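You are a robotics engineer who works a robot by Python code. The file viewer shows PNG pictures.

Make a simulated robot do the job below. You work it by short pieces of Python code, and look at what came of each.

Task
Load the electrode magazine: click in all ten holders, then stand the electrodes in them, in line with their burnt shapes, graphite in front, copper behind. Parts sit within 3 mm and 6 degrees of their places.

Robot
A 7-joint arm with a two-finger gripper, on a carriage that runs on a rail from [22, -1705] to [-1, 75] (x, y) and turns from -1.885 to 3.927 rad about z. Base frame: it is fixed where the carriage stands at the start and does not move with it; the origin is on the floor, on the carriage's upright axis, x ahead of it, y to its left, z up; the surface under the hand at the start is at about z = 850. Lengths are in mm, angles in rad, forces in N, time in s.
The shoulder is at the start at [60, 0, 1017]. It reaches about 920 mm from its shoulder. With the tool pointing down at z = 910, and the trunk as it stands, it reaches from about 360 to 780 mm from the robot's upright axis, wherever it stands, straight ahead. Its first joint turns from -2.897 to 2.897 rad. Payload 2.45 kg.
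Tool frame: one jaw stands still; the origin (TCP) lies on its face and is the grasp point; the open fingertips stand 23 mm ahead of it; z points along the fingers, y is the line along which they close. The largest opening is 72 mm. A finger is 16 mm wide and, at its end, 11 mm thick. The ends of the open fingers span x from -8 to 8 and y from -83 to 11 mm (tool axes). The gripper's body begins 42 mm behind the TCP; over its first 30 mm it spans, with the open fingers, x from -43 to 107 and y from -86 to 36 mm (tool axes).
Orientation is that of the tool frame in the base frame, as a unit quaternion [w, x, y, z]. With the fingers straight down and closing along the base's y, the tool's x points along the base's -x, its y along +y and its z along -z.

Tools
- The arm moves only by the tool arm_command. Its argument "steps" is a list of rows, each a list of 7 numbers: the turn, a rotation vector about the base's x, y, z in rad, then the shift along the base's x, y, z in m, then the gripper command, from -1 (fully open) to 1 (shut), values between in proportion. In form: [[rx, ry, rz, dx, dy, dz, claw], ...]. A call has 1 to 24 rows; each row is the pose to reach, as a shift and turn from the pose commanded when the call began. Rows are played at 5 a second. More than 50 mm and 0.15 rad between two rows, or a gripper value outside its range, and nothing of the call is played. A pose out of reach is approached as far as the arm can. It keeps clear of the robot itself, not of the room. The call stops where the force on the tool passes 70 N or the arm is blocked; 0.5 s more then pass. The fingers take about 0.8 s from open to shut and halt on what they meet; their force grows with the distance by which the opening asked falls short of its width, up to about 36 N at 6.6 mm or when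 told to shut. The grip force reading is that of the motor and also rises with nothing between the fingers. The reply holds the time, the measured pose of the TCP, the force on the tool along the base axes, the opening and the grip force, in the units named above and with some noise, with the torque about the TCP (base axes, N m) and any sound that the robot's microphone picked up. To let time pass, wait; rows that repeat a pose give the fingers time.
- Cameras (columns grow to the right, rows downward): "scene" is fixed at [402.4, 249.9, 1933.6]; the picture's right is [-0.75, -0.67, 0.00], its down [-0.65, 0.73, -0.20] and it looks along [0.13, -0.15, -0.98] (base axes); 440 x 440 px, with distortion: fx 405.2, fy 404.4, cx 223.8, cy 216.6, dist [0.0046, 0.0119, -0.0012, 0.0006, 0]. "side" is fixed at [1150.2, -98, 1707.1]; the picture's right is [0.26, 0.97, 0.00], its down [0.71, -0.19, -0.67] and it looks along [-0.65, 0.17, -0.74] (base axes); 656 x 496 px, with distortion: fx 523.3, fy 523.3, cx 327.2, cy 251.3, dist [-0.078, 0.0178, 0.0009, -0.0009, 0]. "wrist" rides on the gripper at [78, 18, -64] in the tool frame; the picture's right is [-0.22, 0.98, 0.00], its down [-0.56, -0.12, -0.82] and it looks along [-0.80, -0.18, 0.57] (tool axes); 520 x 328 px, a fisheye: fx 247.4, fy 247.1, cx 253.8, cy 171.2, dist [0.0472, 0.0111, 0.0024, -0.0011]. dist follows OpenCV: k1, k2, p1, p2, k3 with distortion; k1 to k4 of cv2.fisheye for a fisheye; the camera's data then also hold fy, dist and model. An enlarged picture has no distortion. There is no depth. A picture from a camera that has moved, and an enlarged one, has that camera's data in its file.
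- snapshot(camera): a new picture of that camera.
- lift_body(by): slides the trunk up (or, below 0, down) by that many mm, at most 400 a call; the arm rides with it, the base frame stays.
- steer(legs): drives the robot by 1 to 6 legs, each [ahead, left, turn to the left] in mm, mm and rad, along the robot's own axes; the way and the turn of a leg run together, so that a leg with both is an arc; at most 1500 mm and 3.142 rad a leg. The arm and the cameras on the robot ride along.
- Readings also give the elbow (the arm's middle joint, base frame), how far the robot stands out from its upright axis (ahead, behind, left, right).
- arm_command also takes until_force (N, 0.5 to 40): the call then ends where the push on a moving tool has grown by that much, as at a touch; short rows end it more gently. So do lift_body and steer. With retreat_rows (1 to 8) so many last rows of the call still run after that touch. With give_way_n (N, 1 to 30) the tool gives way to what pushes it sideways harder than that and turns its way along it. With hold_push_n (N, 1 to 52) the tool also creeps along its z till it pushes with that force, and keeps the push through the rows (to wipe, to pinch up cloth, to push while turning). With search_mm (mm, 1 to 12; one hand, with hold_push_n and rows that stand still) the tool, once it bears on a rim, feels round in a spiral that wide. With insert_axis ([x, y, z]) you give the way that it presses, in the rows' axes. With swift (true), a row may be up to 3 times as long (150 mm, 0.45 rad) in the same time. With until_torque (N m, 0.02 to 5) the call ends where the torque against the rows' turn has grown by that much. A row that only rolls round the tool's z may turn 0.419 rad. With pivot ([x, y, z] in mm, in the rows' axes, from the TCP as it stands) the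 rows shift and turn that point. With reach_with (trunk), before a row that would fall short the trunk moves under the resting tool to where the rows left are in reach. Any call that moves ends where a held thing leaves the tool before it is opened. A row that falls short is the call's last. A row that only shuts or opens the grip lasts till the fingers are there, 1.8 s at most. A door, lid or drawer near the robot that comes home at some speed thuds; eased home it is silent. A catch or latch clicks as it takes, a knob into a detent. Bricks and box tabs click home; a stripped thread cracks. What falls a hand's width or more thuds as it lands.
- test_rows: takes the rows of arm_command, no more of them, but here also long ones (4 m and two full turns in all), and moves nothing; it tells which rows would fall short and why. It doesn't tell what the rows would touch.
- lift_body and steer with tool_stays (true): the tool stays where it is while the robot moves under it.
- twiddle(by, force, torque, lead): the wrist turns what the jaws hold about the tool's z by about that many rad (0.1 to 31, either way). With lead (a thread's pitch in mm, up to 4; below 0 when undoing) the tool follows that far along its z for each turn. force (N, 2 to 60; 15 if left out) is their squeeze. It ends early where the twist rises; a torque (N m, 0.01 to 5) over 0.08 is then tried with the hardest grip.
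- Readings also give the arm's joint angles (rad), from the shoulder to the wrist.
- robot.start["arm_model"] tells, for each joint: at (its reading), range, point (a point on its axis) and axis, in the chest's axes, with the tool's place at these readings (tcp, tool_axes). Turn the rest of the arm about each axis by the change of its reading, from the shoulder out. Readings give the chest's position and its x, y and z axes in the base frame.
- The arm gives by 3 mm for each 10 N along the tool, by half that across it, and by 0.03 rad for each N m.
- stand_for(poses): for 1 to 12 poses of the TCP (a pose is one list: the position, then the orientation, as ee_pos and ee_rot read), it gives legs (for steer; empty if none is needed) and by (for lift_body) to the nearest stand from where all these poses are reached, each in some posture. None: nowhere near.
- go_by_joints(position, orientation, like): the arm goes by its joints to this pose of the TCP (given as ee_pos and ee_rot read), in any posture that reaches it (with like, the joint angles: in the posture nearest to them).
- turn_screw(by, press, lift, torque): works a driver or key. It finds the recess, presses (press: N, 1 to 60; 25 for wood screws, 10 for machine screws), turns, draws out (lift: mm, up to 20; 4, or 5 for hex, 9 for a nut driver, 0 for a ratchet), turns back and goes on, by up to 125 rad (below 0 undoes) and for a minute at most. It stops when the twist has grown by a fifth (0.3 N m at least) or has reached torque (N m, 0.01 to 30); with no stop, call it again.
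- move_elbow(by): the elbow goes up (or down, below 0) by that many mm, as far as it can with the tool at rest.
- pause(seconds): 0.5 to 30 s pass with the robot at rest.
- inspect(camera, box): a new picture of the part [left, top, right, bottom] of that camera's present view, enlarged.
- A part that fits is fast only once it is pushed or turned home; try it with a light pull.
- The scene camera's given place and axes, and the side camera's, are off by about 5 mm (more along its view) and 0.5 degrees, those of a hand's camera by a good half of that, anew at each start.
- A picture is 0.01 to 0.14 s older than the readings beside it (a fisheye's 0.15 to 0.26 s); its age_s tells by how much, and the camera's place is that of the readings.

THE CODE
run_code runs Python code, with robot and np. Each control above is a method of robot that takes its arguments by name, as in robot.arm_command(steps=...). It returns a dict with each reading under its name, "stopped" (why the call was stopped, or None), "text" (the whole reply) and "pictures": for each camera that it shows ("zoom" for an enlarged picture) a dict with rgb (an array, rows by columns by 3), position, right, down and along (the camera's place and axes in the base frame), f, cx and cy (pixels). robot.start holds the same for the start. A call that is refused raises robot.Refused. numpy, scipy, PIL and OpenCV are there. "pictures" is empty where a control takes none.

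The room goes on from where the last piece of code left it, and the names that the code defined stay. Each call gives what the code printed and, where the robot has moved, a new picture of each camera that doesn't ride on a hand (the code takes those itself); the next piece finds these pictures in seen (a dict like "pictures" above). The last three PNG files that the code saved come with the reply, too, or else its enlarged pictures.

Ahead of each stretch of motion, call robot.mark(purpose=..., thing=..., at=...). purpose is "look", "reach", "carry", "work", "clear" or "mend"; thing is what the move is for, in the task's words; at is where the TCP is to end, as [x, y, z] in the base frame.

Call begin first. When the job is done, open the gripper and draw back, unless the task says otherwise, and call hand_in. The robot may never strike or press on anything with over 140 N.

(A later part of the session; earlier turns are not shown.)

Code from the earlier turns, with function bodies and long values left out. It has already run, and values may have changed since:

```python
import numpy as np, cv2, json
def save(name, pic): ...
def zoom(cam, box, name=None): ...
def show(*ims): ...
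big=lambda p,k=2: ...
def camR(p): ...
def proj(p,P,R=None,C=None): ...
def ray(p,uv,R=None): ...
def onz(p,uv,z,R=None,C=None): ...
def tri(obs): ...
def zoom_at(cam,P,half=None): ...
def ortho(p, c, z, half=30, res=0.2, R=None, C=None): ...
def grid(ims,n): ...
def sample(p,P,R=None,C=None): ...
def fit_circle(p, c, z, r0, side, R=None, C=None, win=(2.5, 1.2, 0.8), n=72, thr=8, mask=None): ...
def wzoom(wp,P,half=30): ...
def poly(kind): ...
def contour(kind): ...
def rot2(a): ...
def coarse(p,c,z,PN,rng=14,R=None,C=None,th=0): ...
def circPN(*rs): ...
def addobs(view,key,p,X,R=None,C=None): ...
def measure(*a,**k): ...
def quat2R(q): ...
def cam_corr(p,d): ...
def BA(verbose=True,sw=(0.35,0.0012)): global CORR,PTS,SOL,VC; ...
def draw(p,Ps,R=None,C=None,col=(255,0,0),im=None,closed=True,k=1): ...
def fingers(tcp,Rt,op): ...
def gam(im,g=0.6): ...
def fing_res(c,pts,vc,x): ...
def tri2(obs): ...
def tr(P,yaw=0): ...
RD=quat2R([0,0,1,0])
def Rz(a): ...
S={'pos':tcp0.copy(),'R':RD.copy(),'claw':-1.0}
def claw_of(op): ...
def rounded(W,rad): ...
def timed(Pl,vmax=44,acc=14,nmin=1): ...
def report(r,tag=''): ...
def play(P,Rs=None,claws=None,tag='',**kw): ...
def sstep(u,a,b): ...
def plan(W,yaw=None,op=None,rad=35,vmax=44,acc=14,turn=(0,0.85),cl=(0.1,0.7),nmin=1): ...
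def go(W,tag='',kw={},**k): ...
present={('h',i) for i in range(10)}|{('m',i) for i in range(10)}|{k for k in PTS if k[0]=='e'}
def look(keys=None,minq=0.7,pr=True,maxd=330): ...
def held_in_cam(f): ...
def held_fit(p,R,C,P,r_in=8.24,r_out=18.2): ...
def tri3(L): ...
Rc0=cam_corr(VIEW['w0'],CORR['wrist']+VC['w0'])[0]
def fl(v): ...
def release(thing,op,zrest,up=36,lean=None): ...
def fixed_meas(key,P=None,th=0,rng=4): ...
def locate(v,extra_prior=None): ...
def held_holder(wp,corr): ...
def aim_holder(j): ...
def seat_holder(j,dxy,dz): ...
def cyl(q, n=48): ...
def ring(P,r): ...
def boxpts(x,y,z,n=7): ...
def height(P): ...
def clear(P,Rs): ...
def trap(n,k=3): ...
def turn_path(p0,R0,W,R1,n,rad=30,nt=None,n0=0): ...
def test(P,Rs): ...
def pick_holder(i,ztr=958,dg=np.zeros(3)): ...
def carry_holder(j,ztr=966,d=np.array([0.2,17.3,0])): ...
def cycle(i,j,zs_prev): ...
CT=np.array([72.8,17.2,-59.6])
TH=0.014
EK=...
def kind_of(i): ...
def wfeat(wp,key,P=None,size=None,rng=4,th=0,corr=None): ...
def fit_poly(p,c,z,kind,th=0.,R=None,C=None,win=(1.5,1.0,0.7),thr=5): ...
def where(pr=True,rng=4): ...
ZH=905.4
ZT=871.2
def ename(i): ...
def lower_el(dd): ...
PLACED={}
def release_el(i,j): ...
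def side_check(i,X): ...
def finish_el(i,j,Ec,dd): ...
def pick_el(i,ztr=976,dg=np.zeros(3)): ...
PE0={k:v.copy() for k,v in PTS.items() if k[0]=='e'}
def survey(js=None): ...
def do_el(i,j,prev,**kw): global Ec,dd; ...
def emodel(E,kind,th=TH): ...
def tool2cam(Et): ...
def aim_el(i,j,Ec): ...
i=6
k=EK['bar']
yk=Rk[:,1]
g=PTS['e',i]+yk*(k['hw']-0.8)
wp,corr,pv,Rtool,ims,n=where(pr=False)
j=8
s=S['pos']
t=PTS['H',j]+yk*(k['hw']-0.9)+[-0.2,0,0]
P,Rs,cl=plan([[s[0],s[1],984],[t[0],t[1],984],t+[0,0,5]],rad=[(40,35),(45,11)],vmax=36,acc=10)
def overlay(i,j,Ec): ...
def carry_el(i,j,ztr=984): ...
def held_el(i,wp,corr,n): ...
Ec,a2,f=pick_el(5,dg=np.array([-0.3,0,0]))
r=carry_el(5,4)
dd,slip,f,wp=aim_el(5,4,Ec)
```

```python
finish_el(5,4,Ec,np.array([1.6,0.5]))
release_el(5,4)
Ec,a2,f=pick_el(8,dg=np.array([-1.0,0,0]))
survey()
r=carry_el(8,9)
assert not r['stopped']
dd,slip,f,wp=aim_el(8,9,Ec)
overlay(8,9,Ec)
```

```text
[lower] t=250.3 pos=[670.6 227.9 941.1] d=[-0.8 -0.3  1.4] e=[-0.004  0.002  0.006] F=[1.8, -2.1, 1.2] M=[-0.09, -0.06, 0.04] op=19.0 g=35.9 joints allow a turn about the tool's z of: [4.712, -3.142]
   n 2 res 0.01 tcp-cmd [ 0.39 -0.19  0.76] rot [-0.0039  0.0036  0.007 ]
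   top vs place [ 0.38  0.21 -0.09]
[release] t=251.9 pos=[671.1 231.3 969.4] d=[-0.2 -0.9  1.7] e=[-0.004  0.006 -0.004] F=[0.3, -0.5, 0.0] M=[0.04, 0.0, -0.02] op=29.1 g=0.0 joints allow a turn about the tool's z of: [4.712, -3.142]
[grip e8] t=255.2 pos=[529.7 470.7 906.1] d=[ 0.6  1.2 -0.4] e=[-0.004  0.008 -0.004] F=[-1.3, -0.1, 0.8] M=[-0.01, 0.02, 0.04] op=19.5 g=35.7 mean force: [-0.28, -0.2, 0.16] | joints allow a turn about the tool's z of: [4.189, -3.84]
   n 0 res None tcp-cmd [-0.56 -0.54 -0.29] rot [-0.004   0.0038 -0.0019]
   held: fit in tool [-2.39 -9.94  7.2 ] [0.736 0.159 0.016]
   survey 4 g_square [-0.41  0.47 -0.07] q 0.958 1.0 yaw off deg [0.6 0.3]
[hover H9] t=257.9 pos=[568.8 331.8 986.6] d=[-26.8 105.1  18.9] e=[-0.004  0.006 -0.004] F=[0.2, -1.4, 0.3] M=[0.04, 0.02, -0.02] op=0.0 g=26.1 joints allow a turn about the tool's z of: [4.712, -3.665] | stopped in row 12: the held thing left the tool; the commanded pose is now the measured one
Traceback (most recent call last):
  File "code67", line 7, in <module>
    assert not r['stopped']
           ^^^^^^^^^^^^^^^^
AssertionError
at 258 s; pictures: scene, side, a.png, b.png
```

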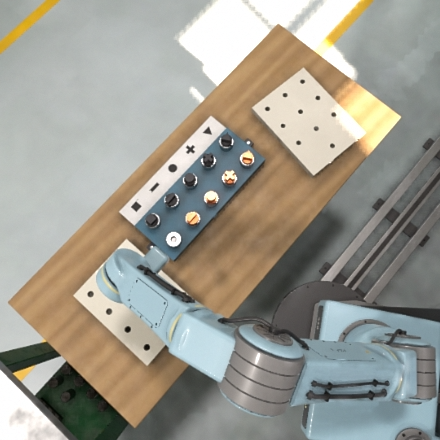

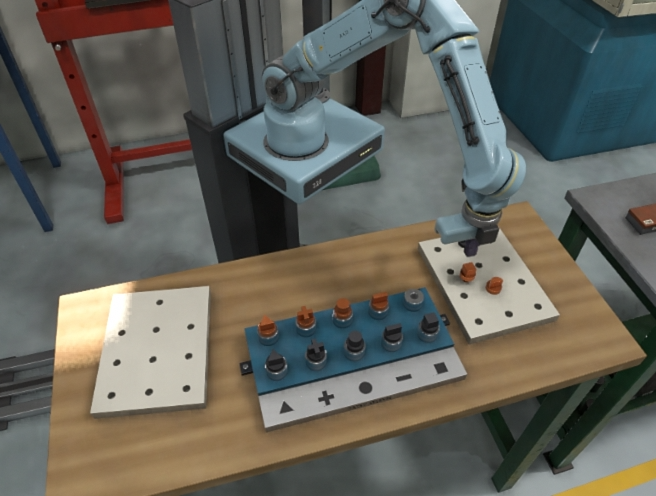

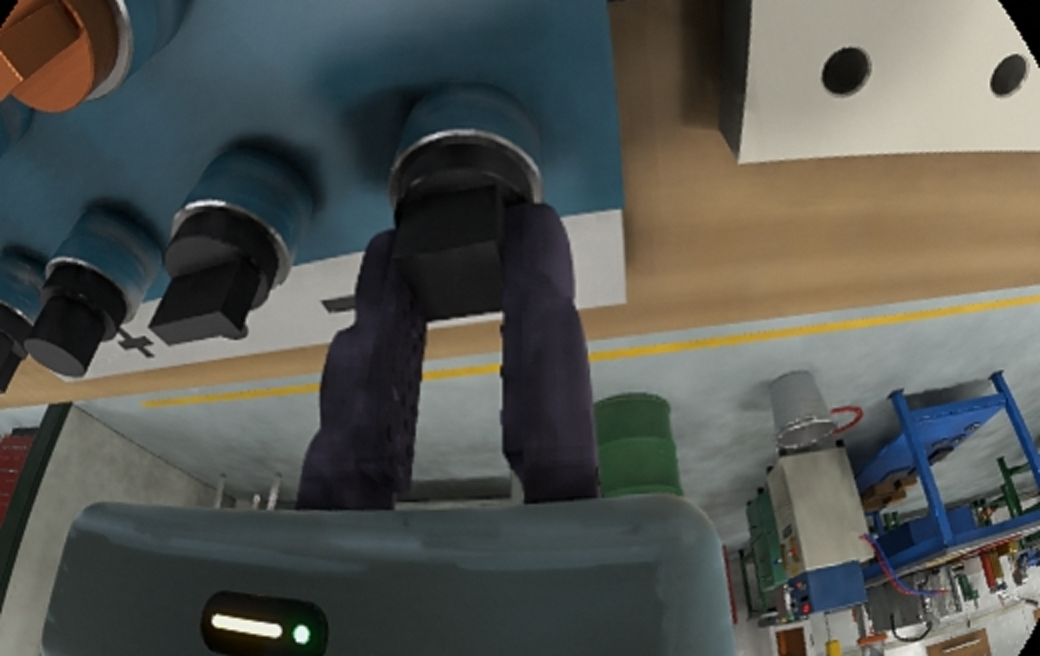

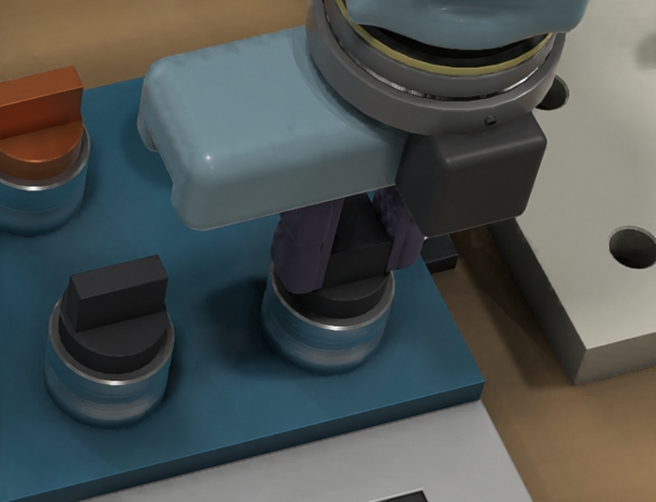

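```python
r=S['last']; print(r['text']); S['pos']=np.array(r['ee_pos'],float); S['R']=quat2R(r['ee_rot'])
Pf=np.array([560,365,890.])
a=zoom_at('side',Pf); b=zoom_at('scene',Pf)
wp=robot.snapshot(camera='wrist')['pictures']['wrist']; print(wp['position'])
show(cv2.resize(a['rgb'],None,fx=2,fy=2,interpolation=cv2.INTER_CUBIC),b,cv2.resize(wp['rgb'],None,fx=2,fy=2,interpolation=cv2.INTER_CUBIC))
```

```text
time: 257.9
ee_pos: [568.8, 331.8, 986.6]
ee_rot: [-0.003, -0.005, 1.0, -0.002]
ft_force: [0.2, -1.4, 0.3]
ft_torque: [0.04, 0.02, -0.02]
opening: 0.0
gripper_force: 26.1
joint angles: [-0.108, 0.766, -0.36, 1.578, 0.054, 1.007, -0.113]
elbow: [302.7, 278.5, 1352.2]
joints allow a turn about the tool's z of: [4.712, -3.665]
trunk travel left (down, up): [-567.0, 23.0]
robot x, y, heading: [-1.1, 70.9, 0.536]
stands out: [685.0, 1101.0, 245.0, 1780.0]
chest position: [-0.0, 69.8, 1084.8]
chest axes: [[0.8588, 0.5123, 0.0001], [-0.5123, 0.8588, 0.0012], [0.0005, -0.0011, 1.0]]
stopped in row 12: the held thing left the tool; the commanded pose is now the measured one
[ 488.8  346.6 1050.7]
at 258 s; pictures: a.png, b.png, c.png
```

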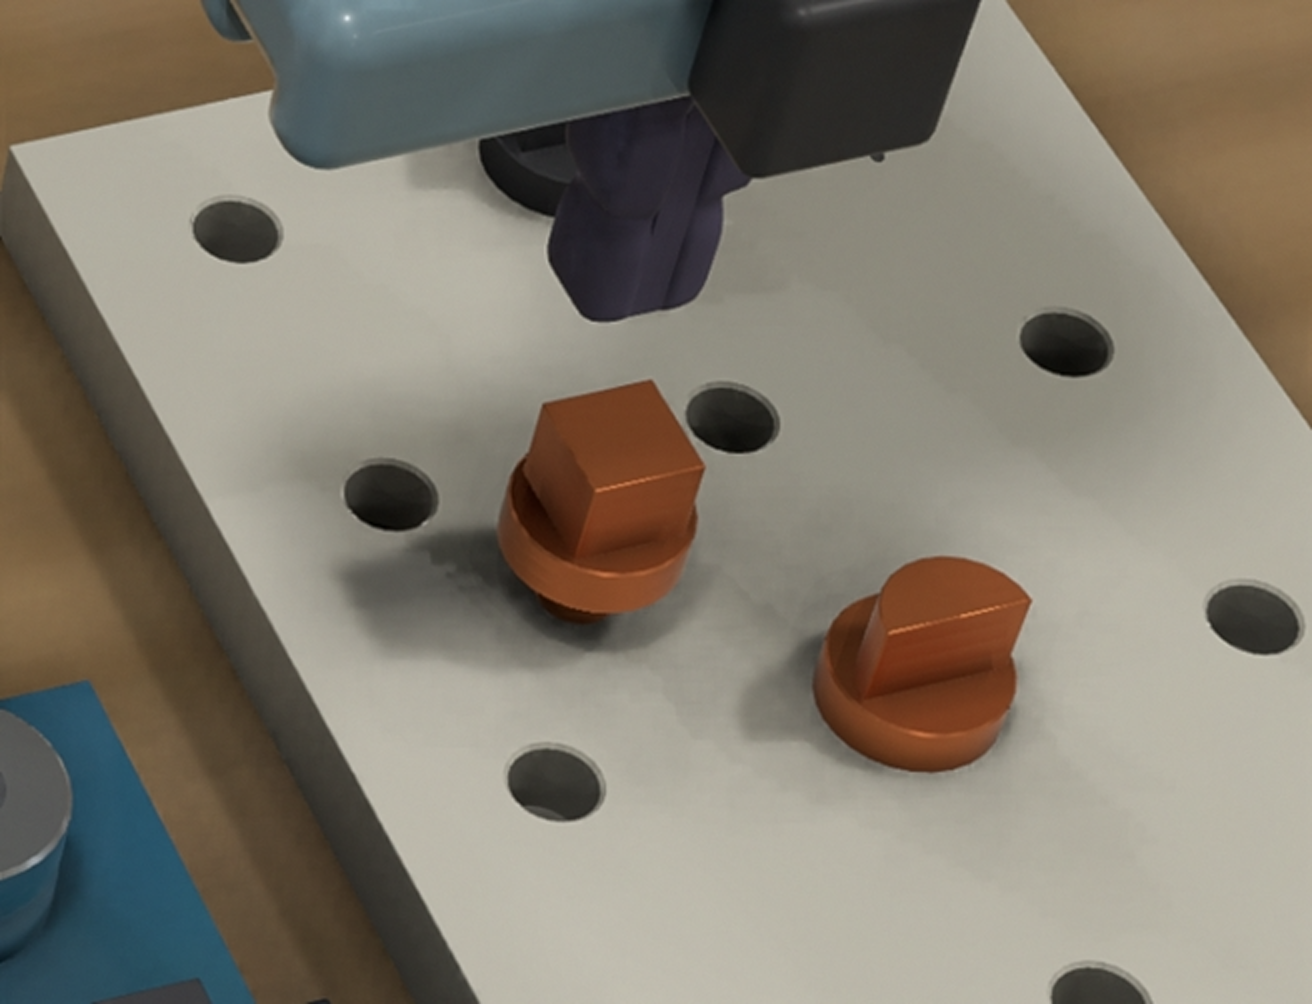

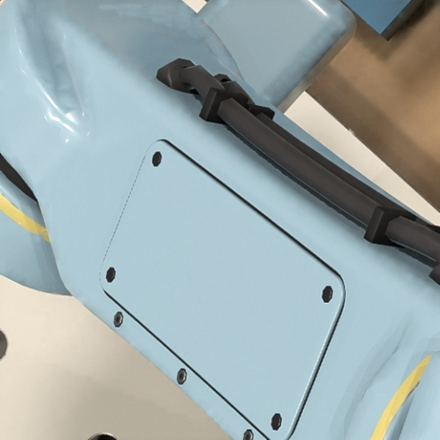

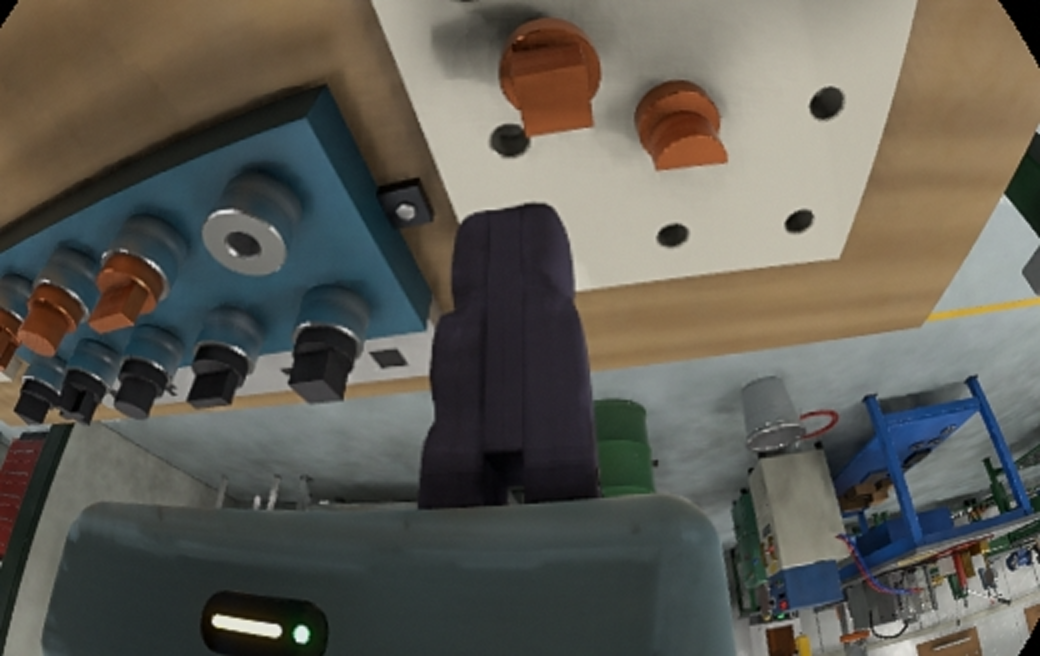

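```python
Rs_,Cs_=cam_corr(a,CORR['side'])
cs=np.array([[542,405],[653,381],[704,466],[595,490]]); top=(cs.mean(0)+.5)/2-.5
Rw,Cw=cam_corr(wp,CORR['wrist'])
cw=np.array([[515,75],[586,68],[594,126],[528,135]]); dw=ray(wp,(cw.mean(0)+.5)/2-.5,Rw)[0]
X=tri3([(Cw,Cw+dw*100),(Cs_,Cs_+ray(a,top,Rs_)[0]*100)]); print(X)
m=measure(a,'e',8,X,Rs_,Cs_,rng=3,th=TH); print(m)
E=m[0]
M=emodel(E,'square',m[3])+[ring(np.r_[E[:2],ZT+0.3],6)]
u=(proj(a,E-[0,0,20],Rs_,Cs_)[0]*3).astype(int)
show(gam(draw(a,M,Rs_,Cs_,k=3),0.7)[u[1]-300:u[1]+300,u[0]-300:u[0]+300])
```

```text
[563.24942553 346.86972243 916.75146886]
(array([563.19987643, 348.7463005 , 916.75146886]), np.float64(0.8333333333333334), np.float64(-0.10477887572511155), np.float64(0.014794657031519148))
at 258 s; pictures: a.png
```

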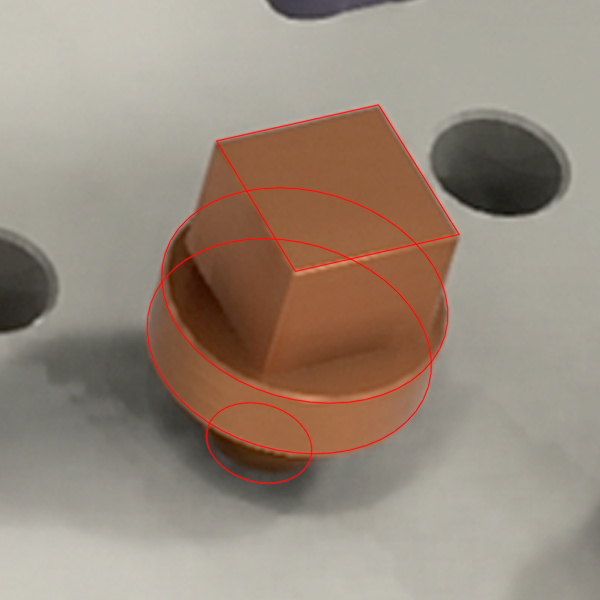

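```python
i=8; k=EK['square']
S['pos']=0.5*np.array(r['ee_pos'])+0.5*(wp['position']-np.array([-79.6,17.0,63.4])); print(S['pos'])
g=E+yk*(k['hw']-0.8); g[2]=E[2]+7.3
robot.mark(purpose='mend',thing=ename(i),at=fl(g))
t=g+yk*6+[0,0,28]
P,Rs,cl=plan([t+[0,0,22],t+[0,0,4]],yaw=TH,op=k['w']+13,rad=[(30,16)],acc=9,cl=(0,0.7))
r=play(P+[t+[0,0,1],t],Rs+Rs[-1:]*2,cl+cl[-1:]*2,'hover e8')
wp,corr,pv,Rtool,ims,n=where()
f=wfeat(wp,('e',8),P=E,corr=corr,rng=5); print(f[3])
p,R,C,m=side_check(8,E); print(m)
X=tri3([(f[2],f[3][0]),(C,m[0])]); print(X)
M=emodel(X,'square',m[3]); u=(proj(p,X-[0,0,10],R,C)[0]*3).astype(int)
show(cv2.resize(wp['rgb'],None,fx=2,fy=2,interpolation=cv2.INTER_CUBIC),gam(draw(f[0],M,f[1],f[2],k=2),0.7),gam(draw(p,M,R,C,k=3),0.7)[u[1]-350:u[1]+350,u[0]-350:u[0]+350])
```

```text
[568.6  330.7  986.95]
[hover e8] t=259.6 pos=[560.6 366.2 950.5] d=[-2.4  2.3 -1.6] e=[ 0.002 -0.004 -0.004] F=[-1.0, -0.3, -0.5] M=[-0.02, 0.01, -0.01] op=33.4 g=0.1 joints allow a turn about the tool's z of: [4.538, -3.665]
   ('H', 9) [ 0.45 -0.99] [0.94 8.24]
   n 1 res 0.0 tcp-cmd [-1.56  3.13 -2.7 ] rot [ 0.003  -0.0019 -0.003 ]
(array([559.62692099, 350.61409613, 916.75146886]), np.float64(0.8194444444444444), np.float64(-0.2604749159571125), np.float64(0.0111128613103005))
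(array([563.23369459, 348.73118062, 916.75146886]), np.float64(0.7638888888888888), np.float64(-0.1409658109779608), np.float64(0.013909819409579893))
[561.47678224 349.90914757 914.46237903]
at 260 s; pictures: scene, side, a.png, b.png, c.png
```

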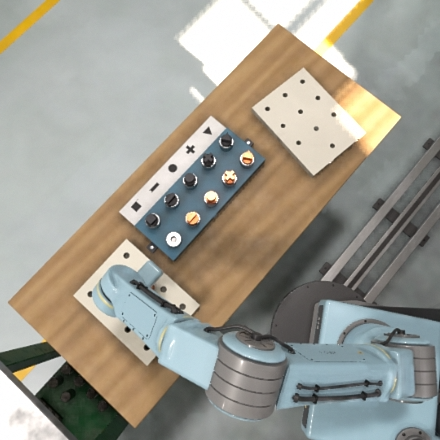

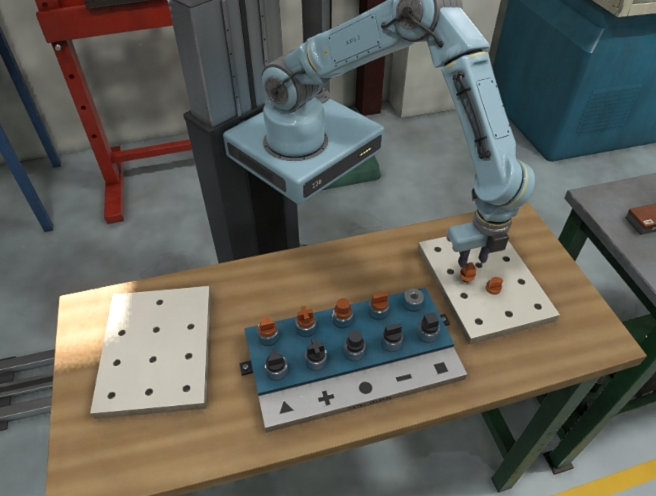

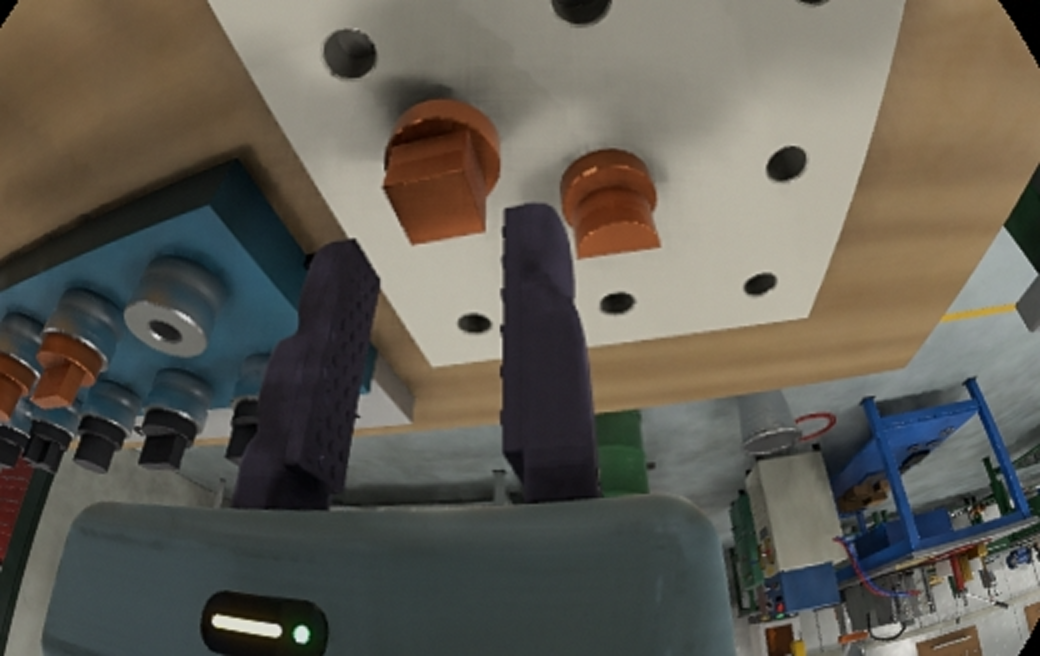

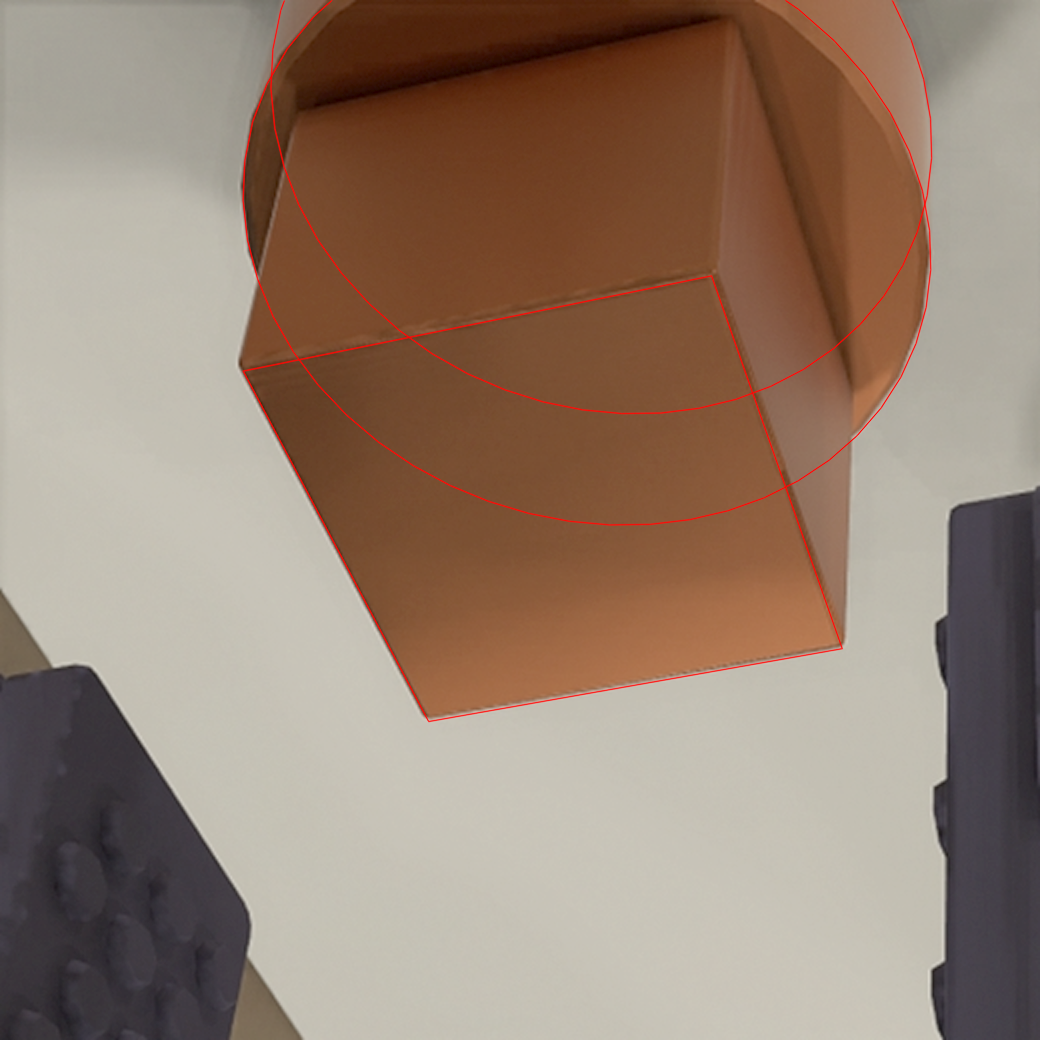

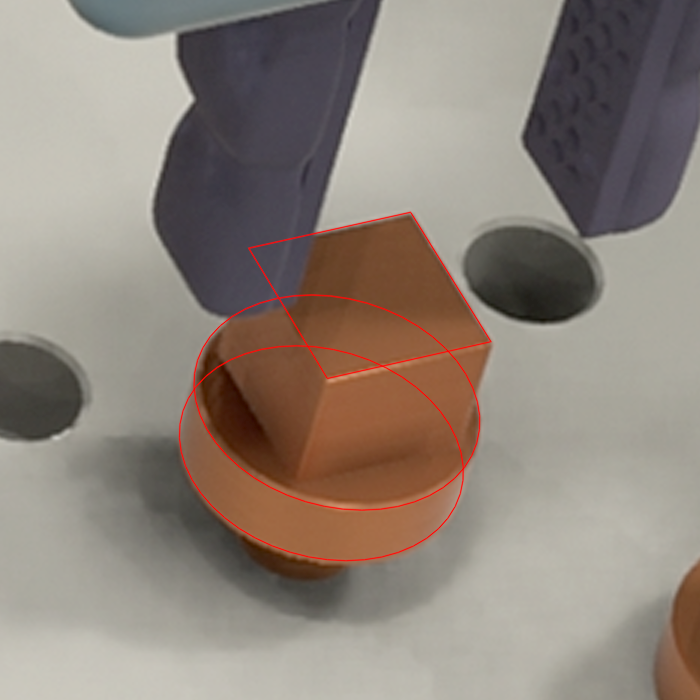

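```python
S['pos']+=[-1.6,3.0,-2.3]
g=X+yk*(k['hw']-0.6); g[2]=X[2]+7.0
P,Rs,cl=plan([g+yk*5.5+[0,0,12],g+yk*3+[0,0,2],g+yk*1.0],rad=[5,2],acc=8)
P+=[g,g,g,g]; Rs+=[Rs[-1]]*4; cl+=[cl[-1],claw_of(25),claw_of(18),1]
r=play(P,Rs,cl,'grip e8')
assert not r['stopped'] and abs(r['opening']-20)<2
wp,corr,pv,Rtool,ims,n=where(pr=False)
S['down_c']=cam_corr(wp,corr)[0]@np.array([0,0,-1.])
Ec,a2,f=held_el(i,wp,corr,n)
j=9; s=S['pos'].copy(); S['zseat']=ZH+28+7.1
t=PTS['H',j]+yk*(k['hw']-0.9); t[2]=S['zseat']+26
robot.mark(purpose='carry',thing=ename(i),at=fl([t[0],t[1],S['zseat']]))
P,Rs,cl=plan([[s[0],s[1],976],[t[0],t[1],976],t+[0,0,4]],rad=[(42,55),(30,5)],vmax=26,acc=7)
r=play(P+[t+[0,0,1.5],t],Rs+Rs[-1:]*2,cl+cl[-1:]*2,'hover H9')
assert not r['stopped']
dd,slip,f,wp=aim_el(i,j,Ec)
overlay(i,j,Ec)
```

```text
[grip e8] t=262.4 pos=[561.1 357.9 922.1] d=[-0.2 -1.4  0.6] e=[ 0.002 -0.002  0.002] F=[0.0, -1.0, 0.2] M=[-0.02, 0.0, 0.0] op=19.8 g=34.5 mean force: [0.01, -0.16, -0.22] | joints allow a turn about the tool's z of: [4.538, -3.665]
   n 1 res 0.01 tcp-cmd [-0.21 -0.53 -0.76] rot [ 0.002  -0.0024  0.0014]
   held: fit in tool [-0.98 -9.45  7.2 ] [ 0.75  -0.033  0.015]
[hover H9] t=265.3 pos=[595.5 225.8 967. ] d=[-0.7 -0.9  0.5] e=[ 0.004 -0.002  0.002] F=[-0.5, -0.4, -1.1] M=[0.05, -0.01, -0.01] op=19.8 g=34.6 joints allow a turn about the tool's z of: [4.887, -3.491]
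   n 2 res 0.07 tcp-cmd [-0.8  -1.96  1.11] rot [ 0.0048 -0.0007  0.0032]
   slip [0.03] q [ 0.681 -0.056  0.01 ] down [-0.0016  0.0027 -1.    ] top-cmd [  0.35 -11.06  -6.13] corr [-0.15  1.85]
   n 2 res 0.07 tcp-cmd [-0.8  -1.95  1.13] rot [ 0.0048 -0.0007  0.0032]
at 265 s; pictures: scene, side, a.png, b.png
```

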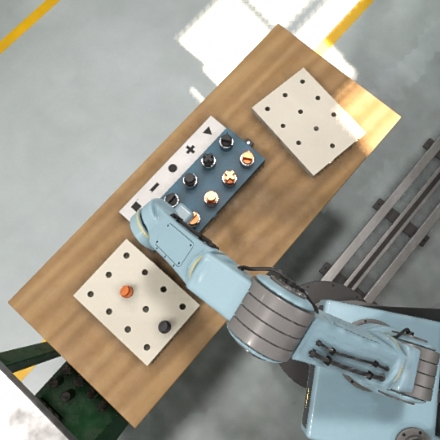

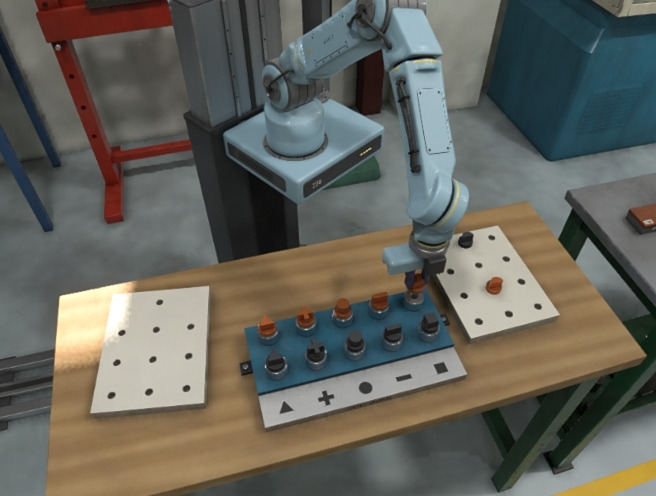

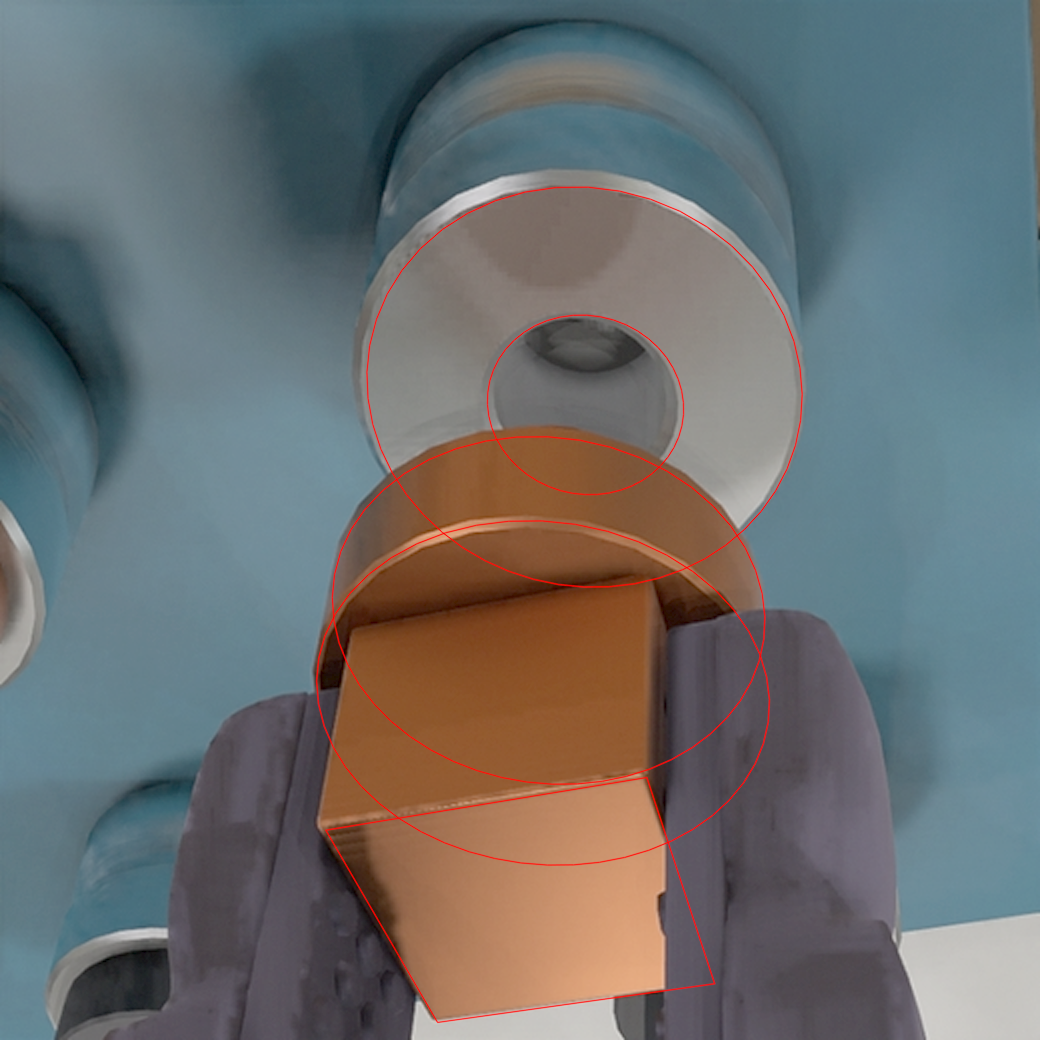

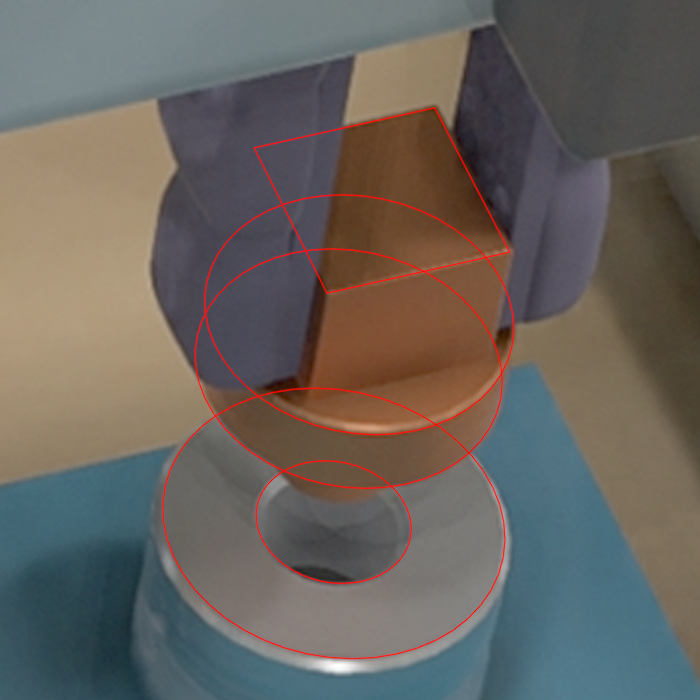

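```python
finish_el(8,9,Ec,np.array([0.1,1.4]))
s=S['pos'].copy(); y=S['R'][:,1]; c=claw_of(30)
end=np.array([440,250,1090.])
robot.mark(purpose='clear',thing=ename(8),at=fl(end))
P0_=[s,s+y*2.2+[0,0,0.8],s+y*3.5+[0,0,7],s+y*4+[0,0,18]]
S['pos']=P0_[-1].copy(); S['claw']=c
P,Rs,cl=plan([np.r_[S['pos'][:2],1040],end],rad=[(55,90)],op=72,cl=(0.2,0.8),vmax=42,acc=14)
S['pos']=s
r=play(P0_+P,None,[c]*4+cl,'clear'); PLACED[9]=8
survey(js=True)
for i,P in ((4,np.array([596.8,394.7,899.2])),(10,np.array([464.7,392.7,899.2]))): pass
a=zoom('side',[235,270,475,440]); b=zoom('scene',[110,105,275,270]); c_=zoom('side',[410,210,570,350])
show(cv2.resize(a['rgb'],None,fx=2,fy=2,interpolation=cv2.INTER_CUBIC),cv2.resize(b['rgb'],None,fx=2,fy=2,interpolation=cv2.INTER_CUBIC),c_)
```

```text
[lower] t=267.1 pos=[595.3 227.  941.1] d=[-1.  -1.1  1.6] e=[ 0.    -0.004 -0.   ] F=[0.9, -1.8, -0.1] M=[-0.08, -0.02, 0.01] op=19.8 g=34.8 joints allow a turn about the tool's z of: [4.887, -3.491]
   n 2 res 0.05 tcp-cmd [-0.68 -1.19  0.93] rot [ 0.0022 -0.0028  0.0014]
   top vs place [ 0.44  0.19 -0.18]
[clear] t=270.3 pos=[ 438.3  251.1 1092. ] d=[-1.7  1.1  2. ] e=[ 0.004 -0.006 -0.   ] F=[-0.8, 0.6, -0.3] M=[0.0, 0.0, -0.01] op=72.0 g=0.0 joints allow a turn about the tool's z of: [5.236, -3.84]
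   survey 0 g_tri [ 0.16 -0.37 -0.57] q 0.913 0.899 yaw off deg [0.9 0.5]
   survey 1 g_cross [-0.36  0.32 -0.18] q 0.989 1.0 yaw off deg [0.4 0.3]
   survey 2 g_round [-0.2   0.26 -0.17] q 0.875 0.854 yaw off deg [0. 0.]
   survey 3 g_bar [-0.64 -0.11 -0.21] q 0.985 0.924 yaw off deg [0.7 0.3]
   survey 4 g_square [-0.41  0.47 -0.05] q 0.958 1.0 yaw off deg [0.5 0.3]
   survey 5 c_tri [-0.44 -0.12 -0.12] q 0.957 0.913 yaw off deg [0.2 0.3]
   survey 6 c_cross [-0.41 -0.11  0.21] q 0.989 0.83 yaw off deg [0.1 0.2]
   survey 7 c_round [-0.64 -0.18  0.18] q 0.896 0.917 yaw off deg [0. 0.]
   survey 8 c_bar [-0.57  0.16 -0.01] q 0.97 0.773 yaw off deg [0.7 0.6]
   survey 9 c_square [-0.28  0.36 -0.21] q 0.944 0.819 yaw off deg [ 0.2 -0.1]
at 270 s; pictures: scene, side, a.png, b.png, c.png
```

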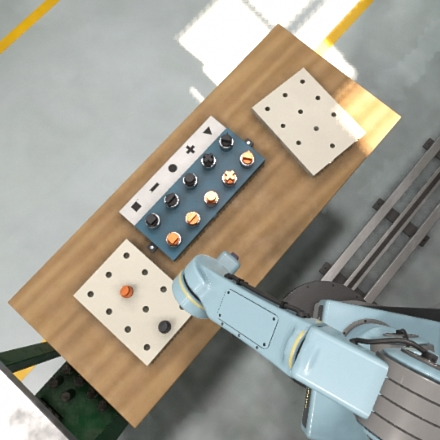

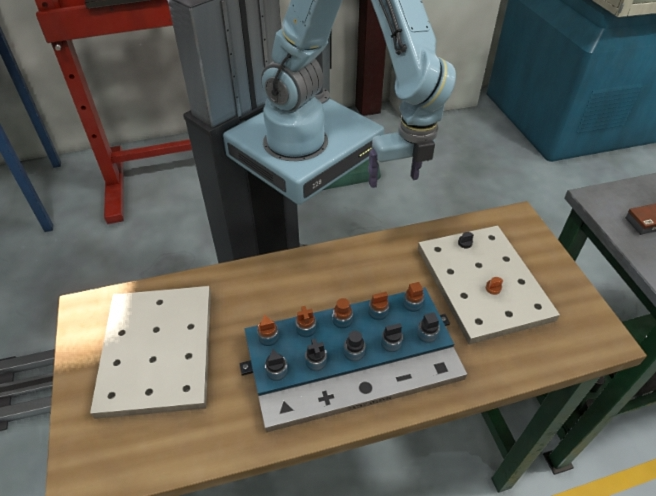

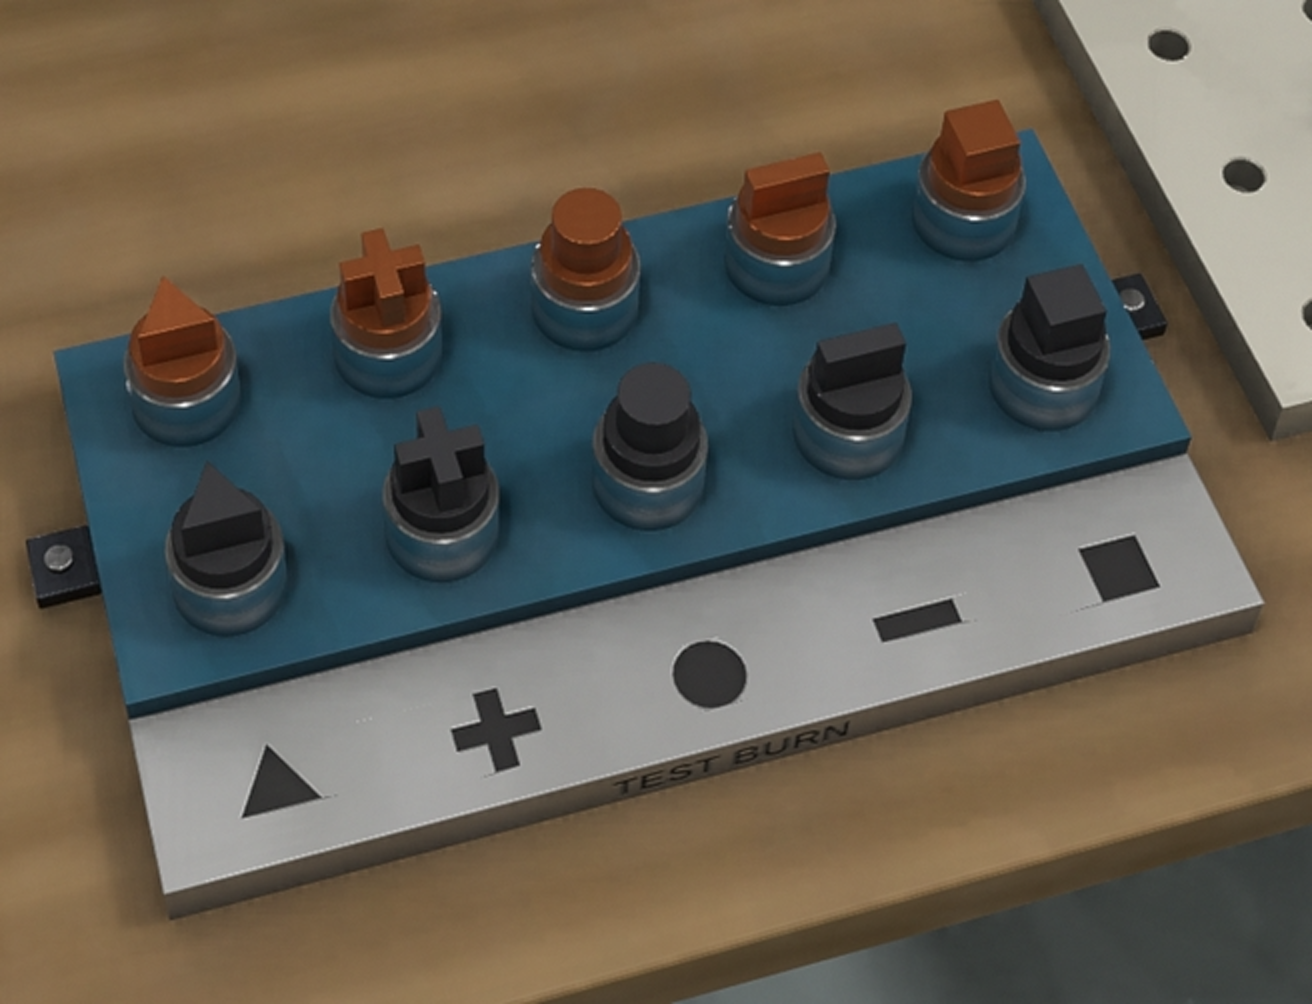

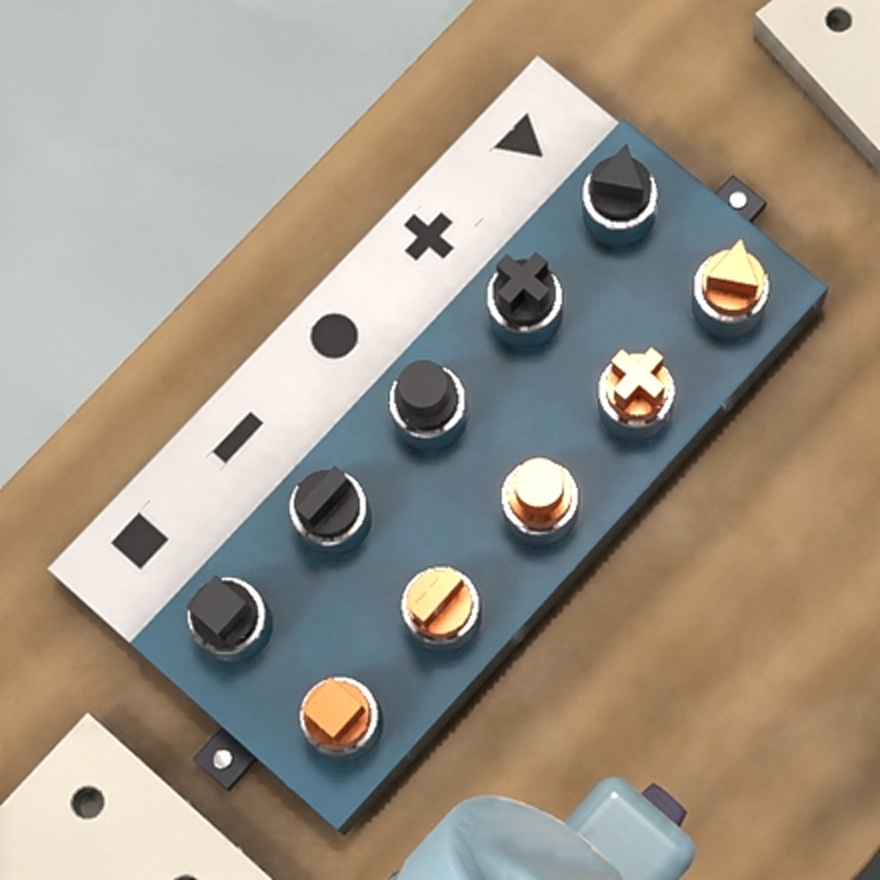

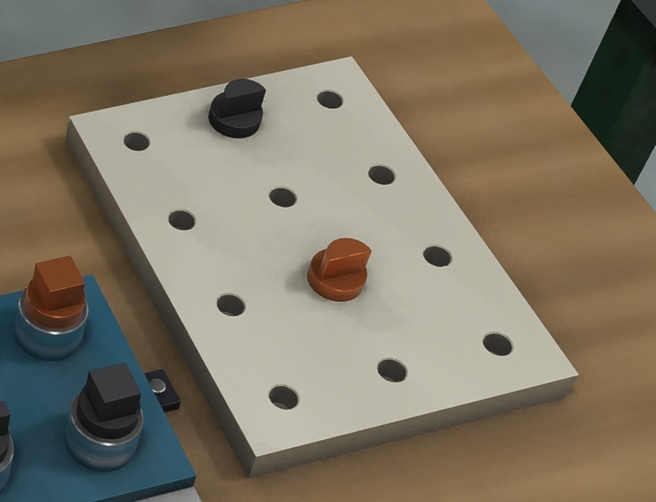

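Request:
hand_in()

```text
Handed in.
```

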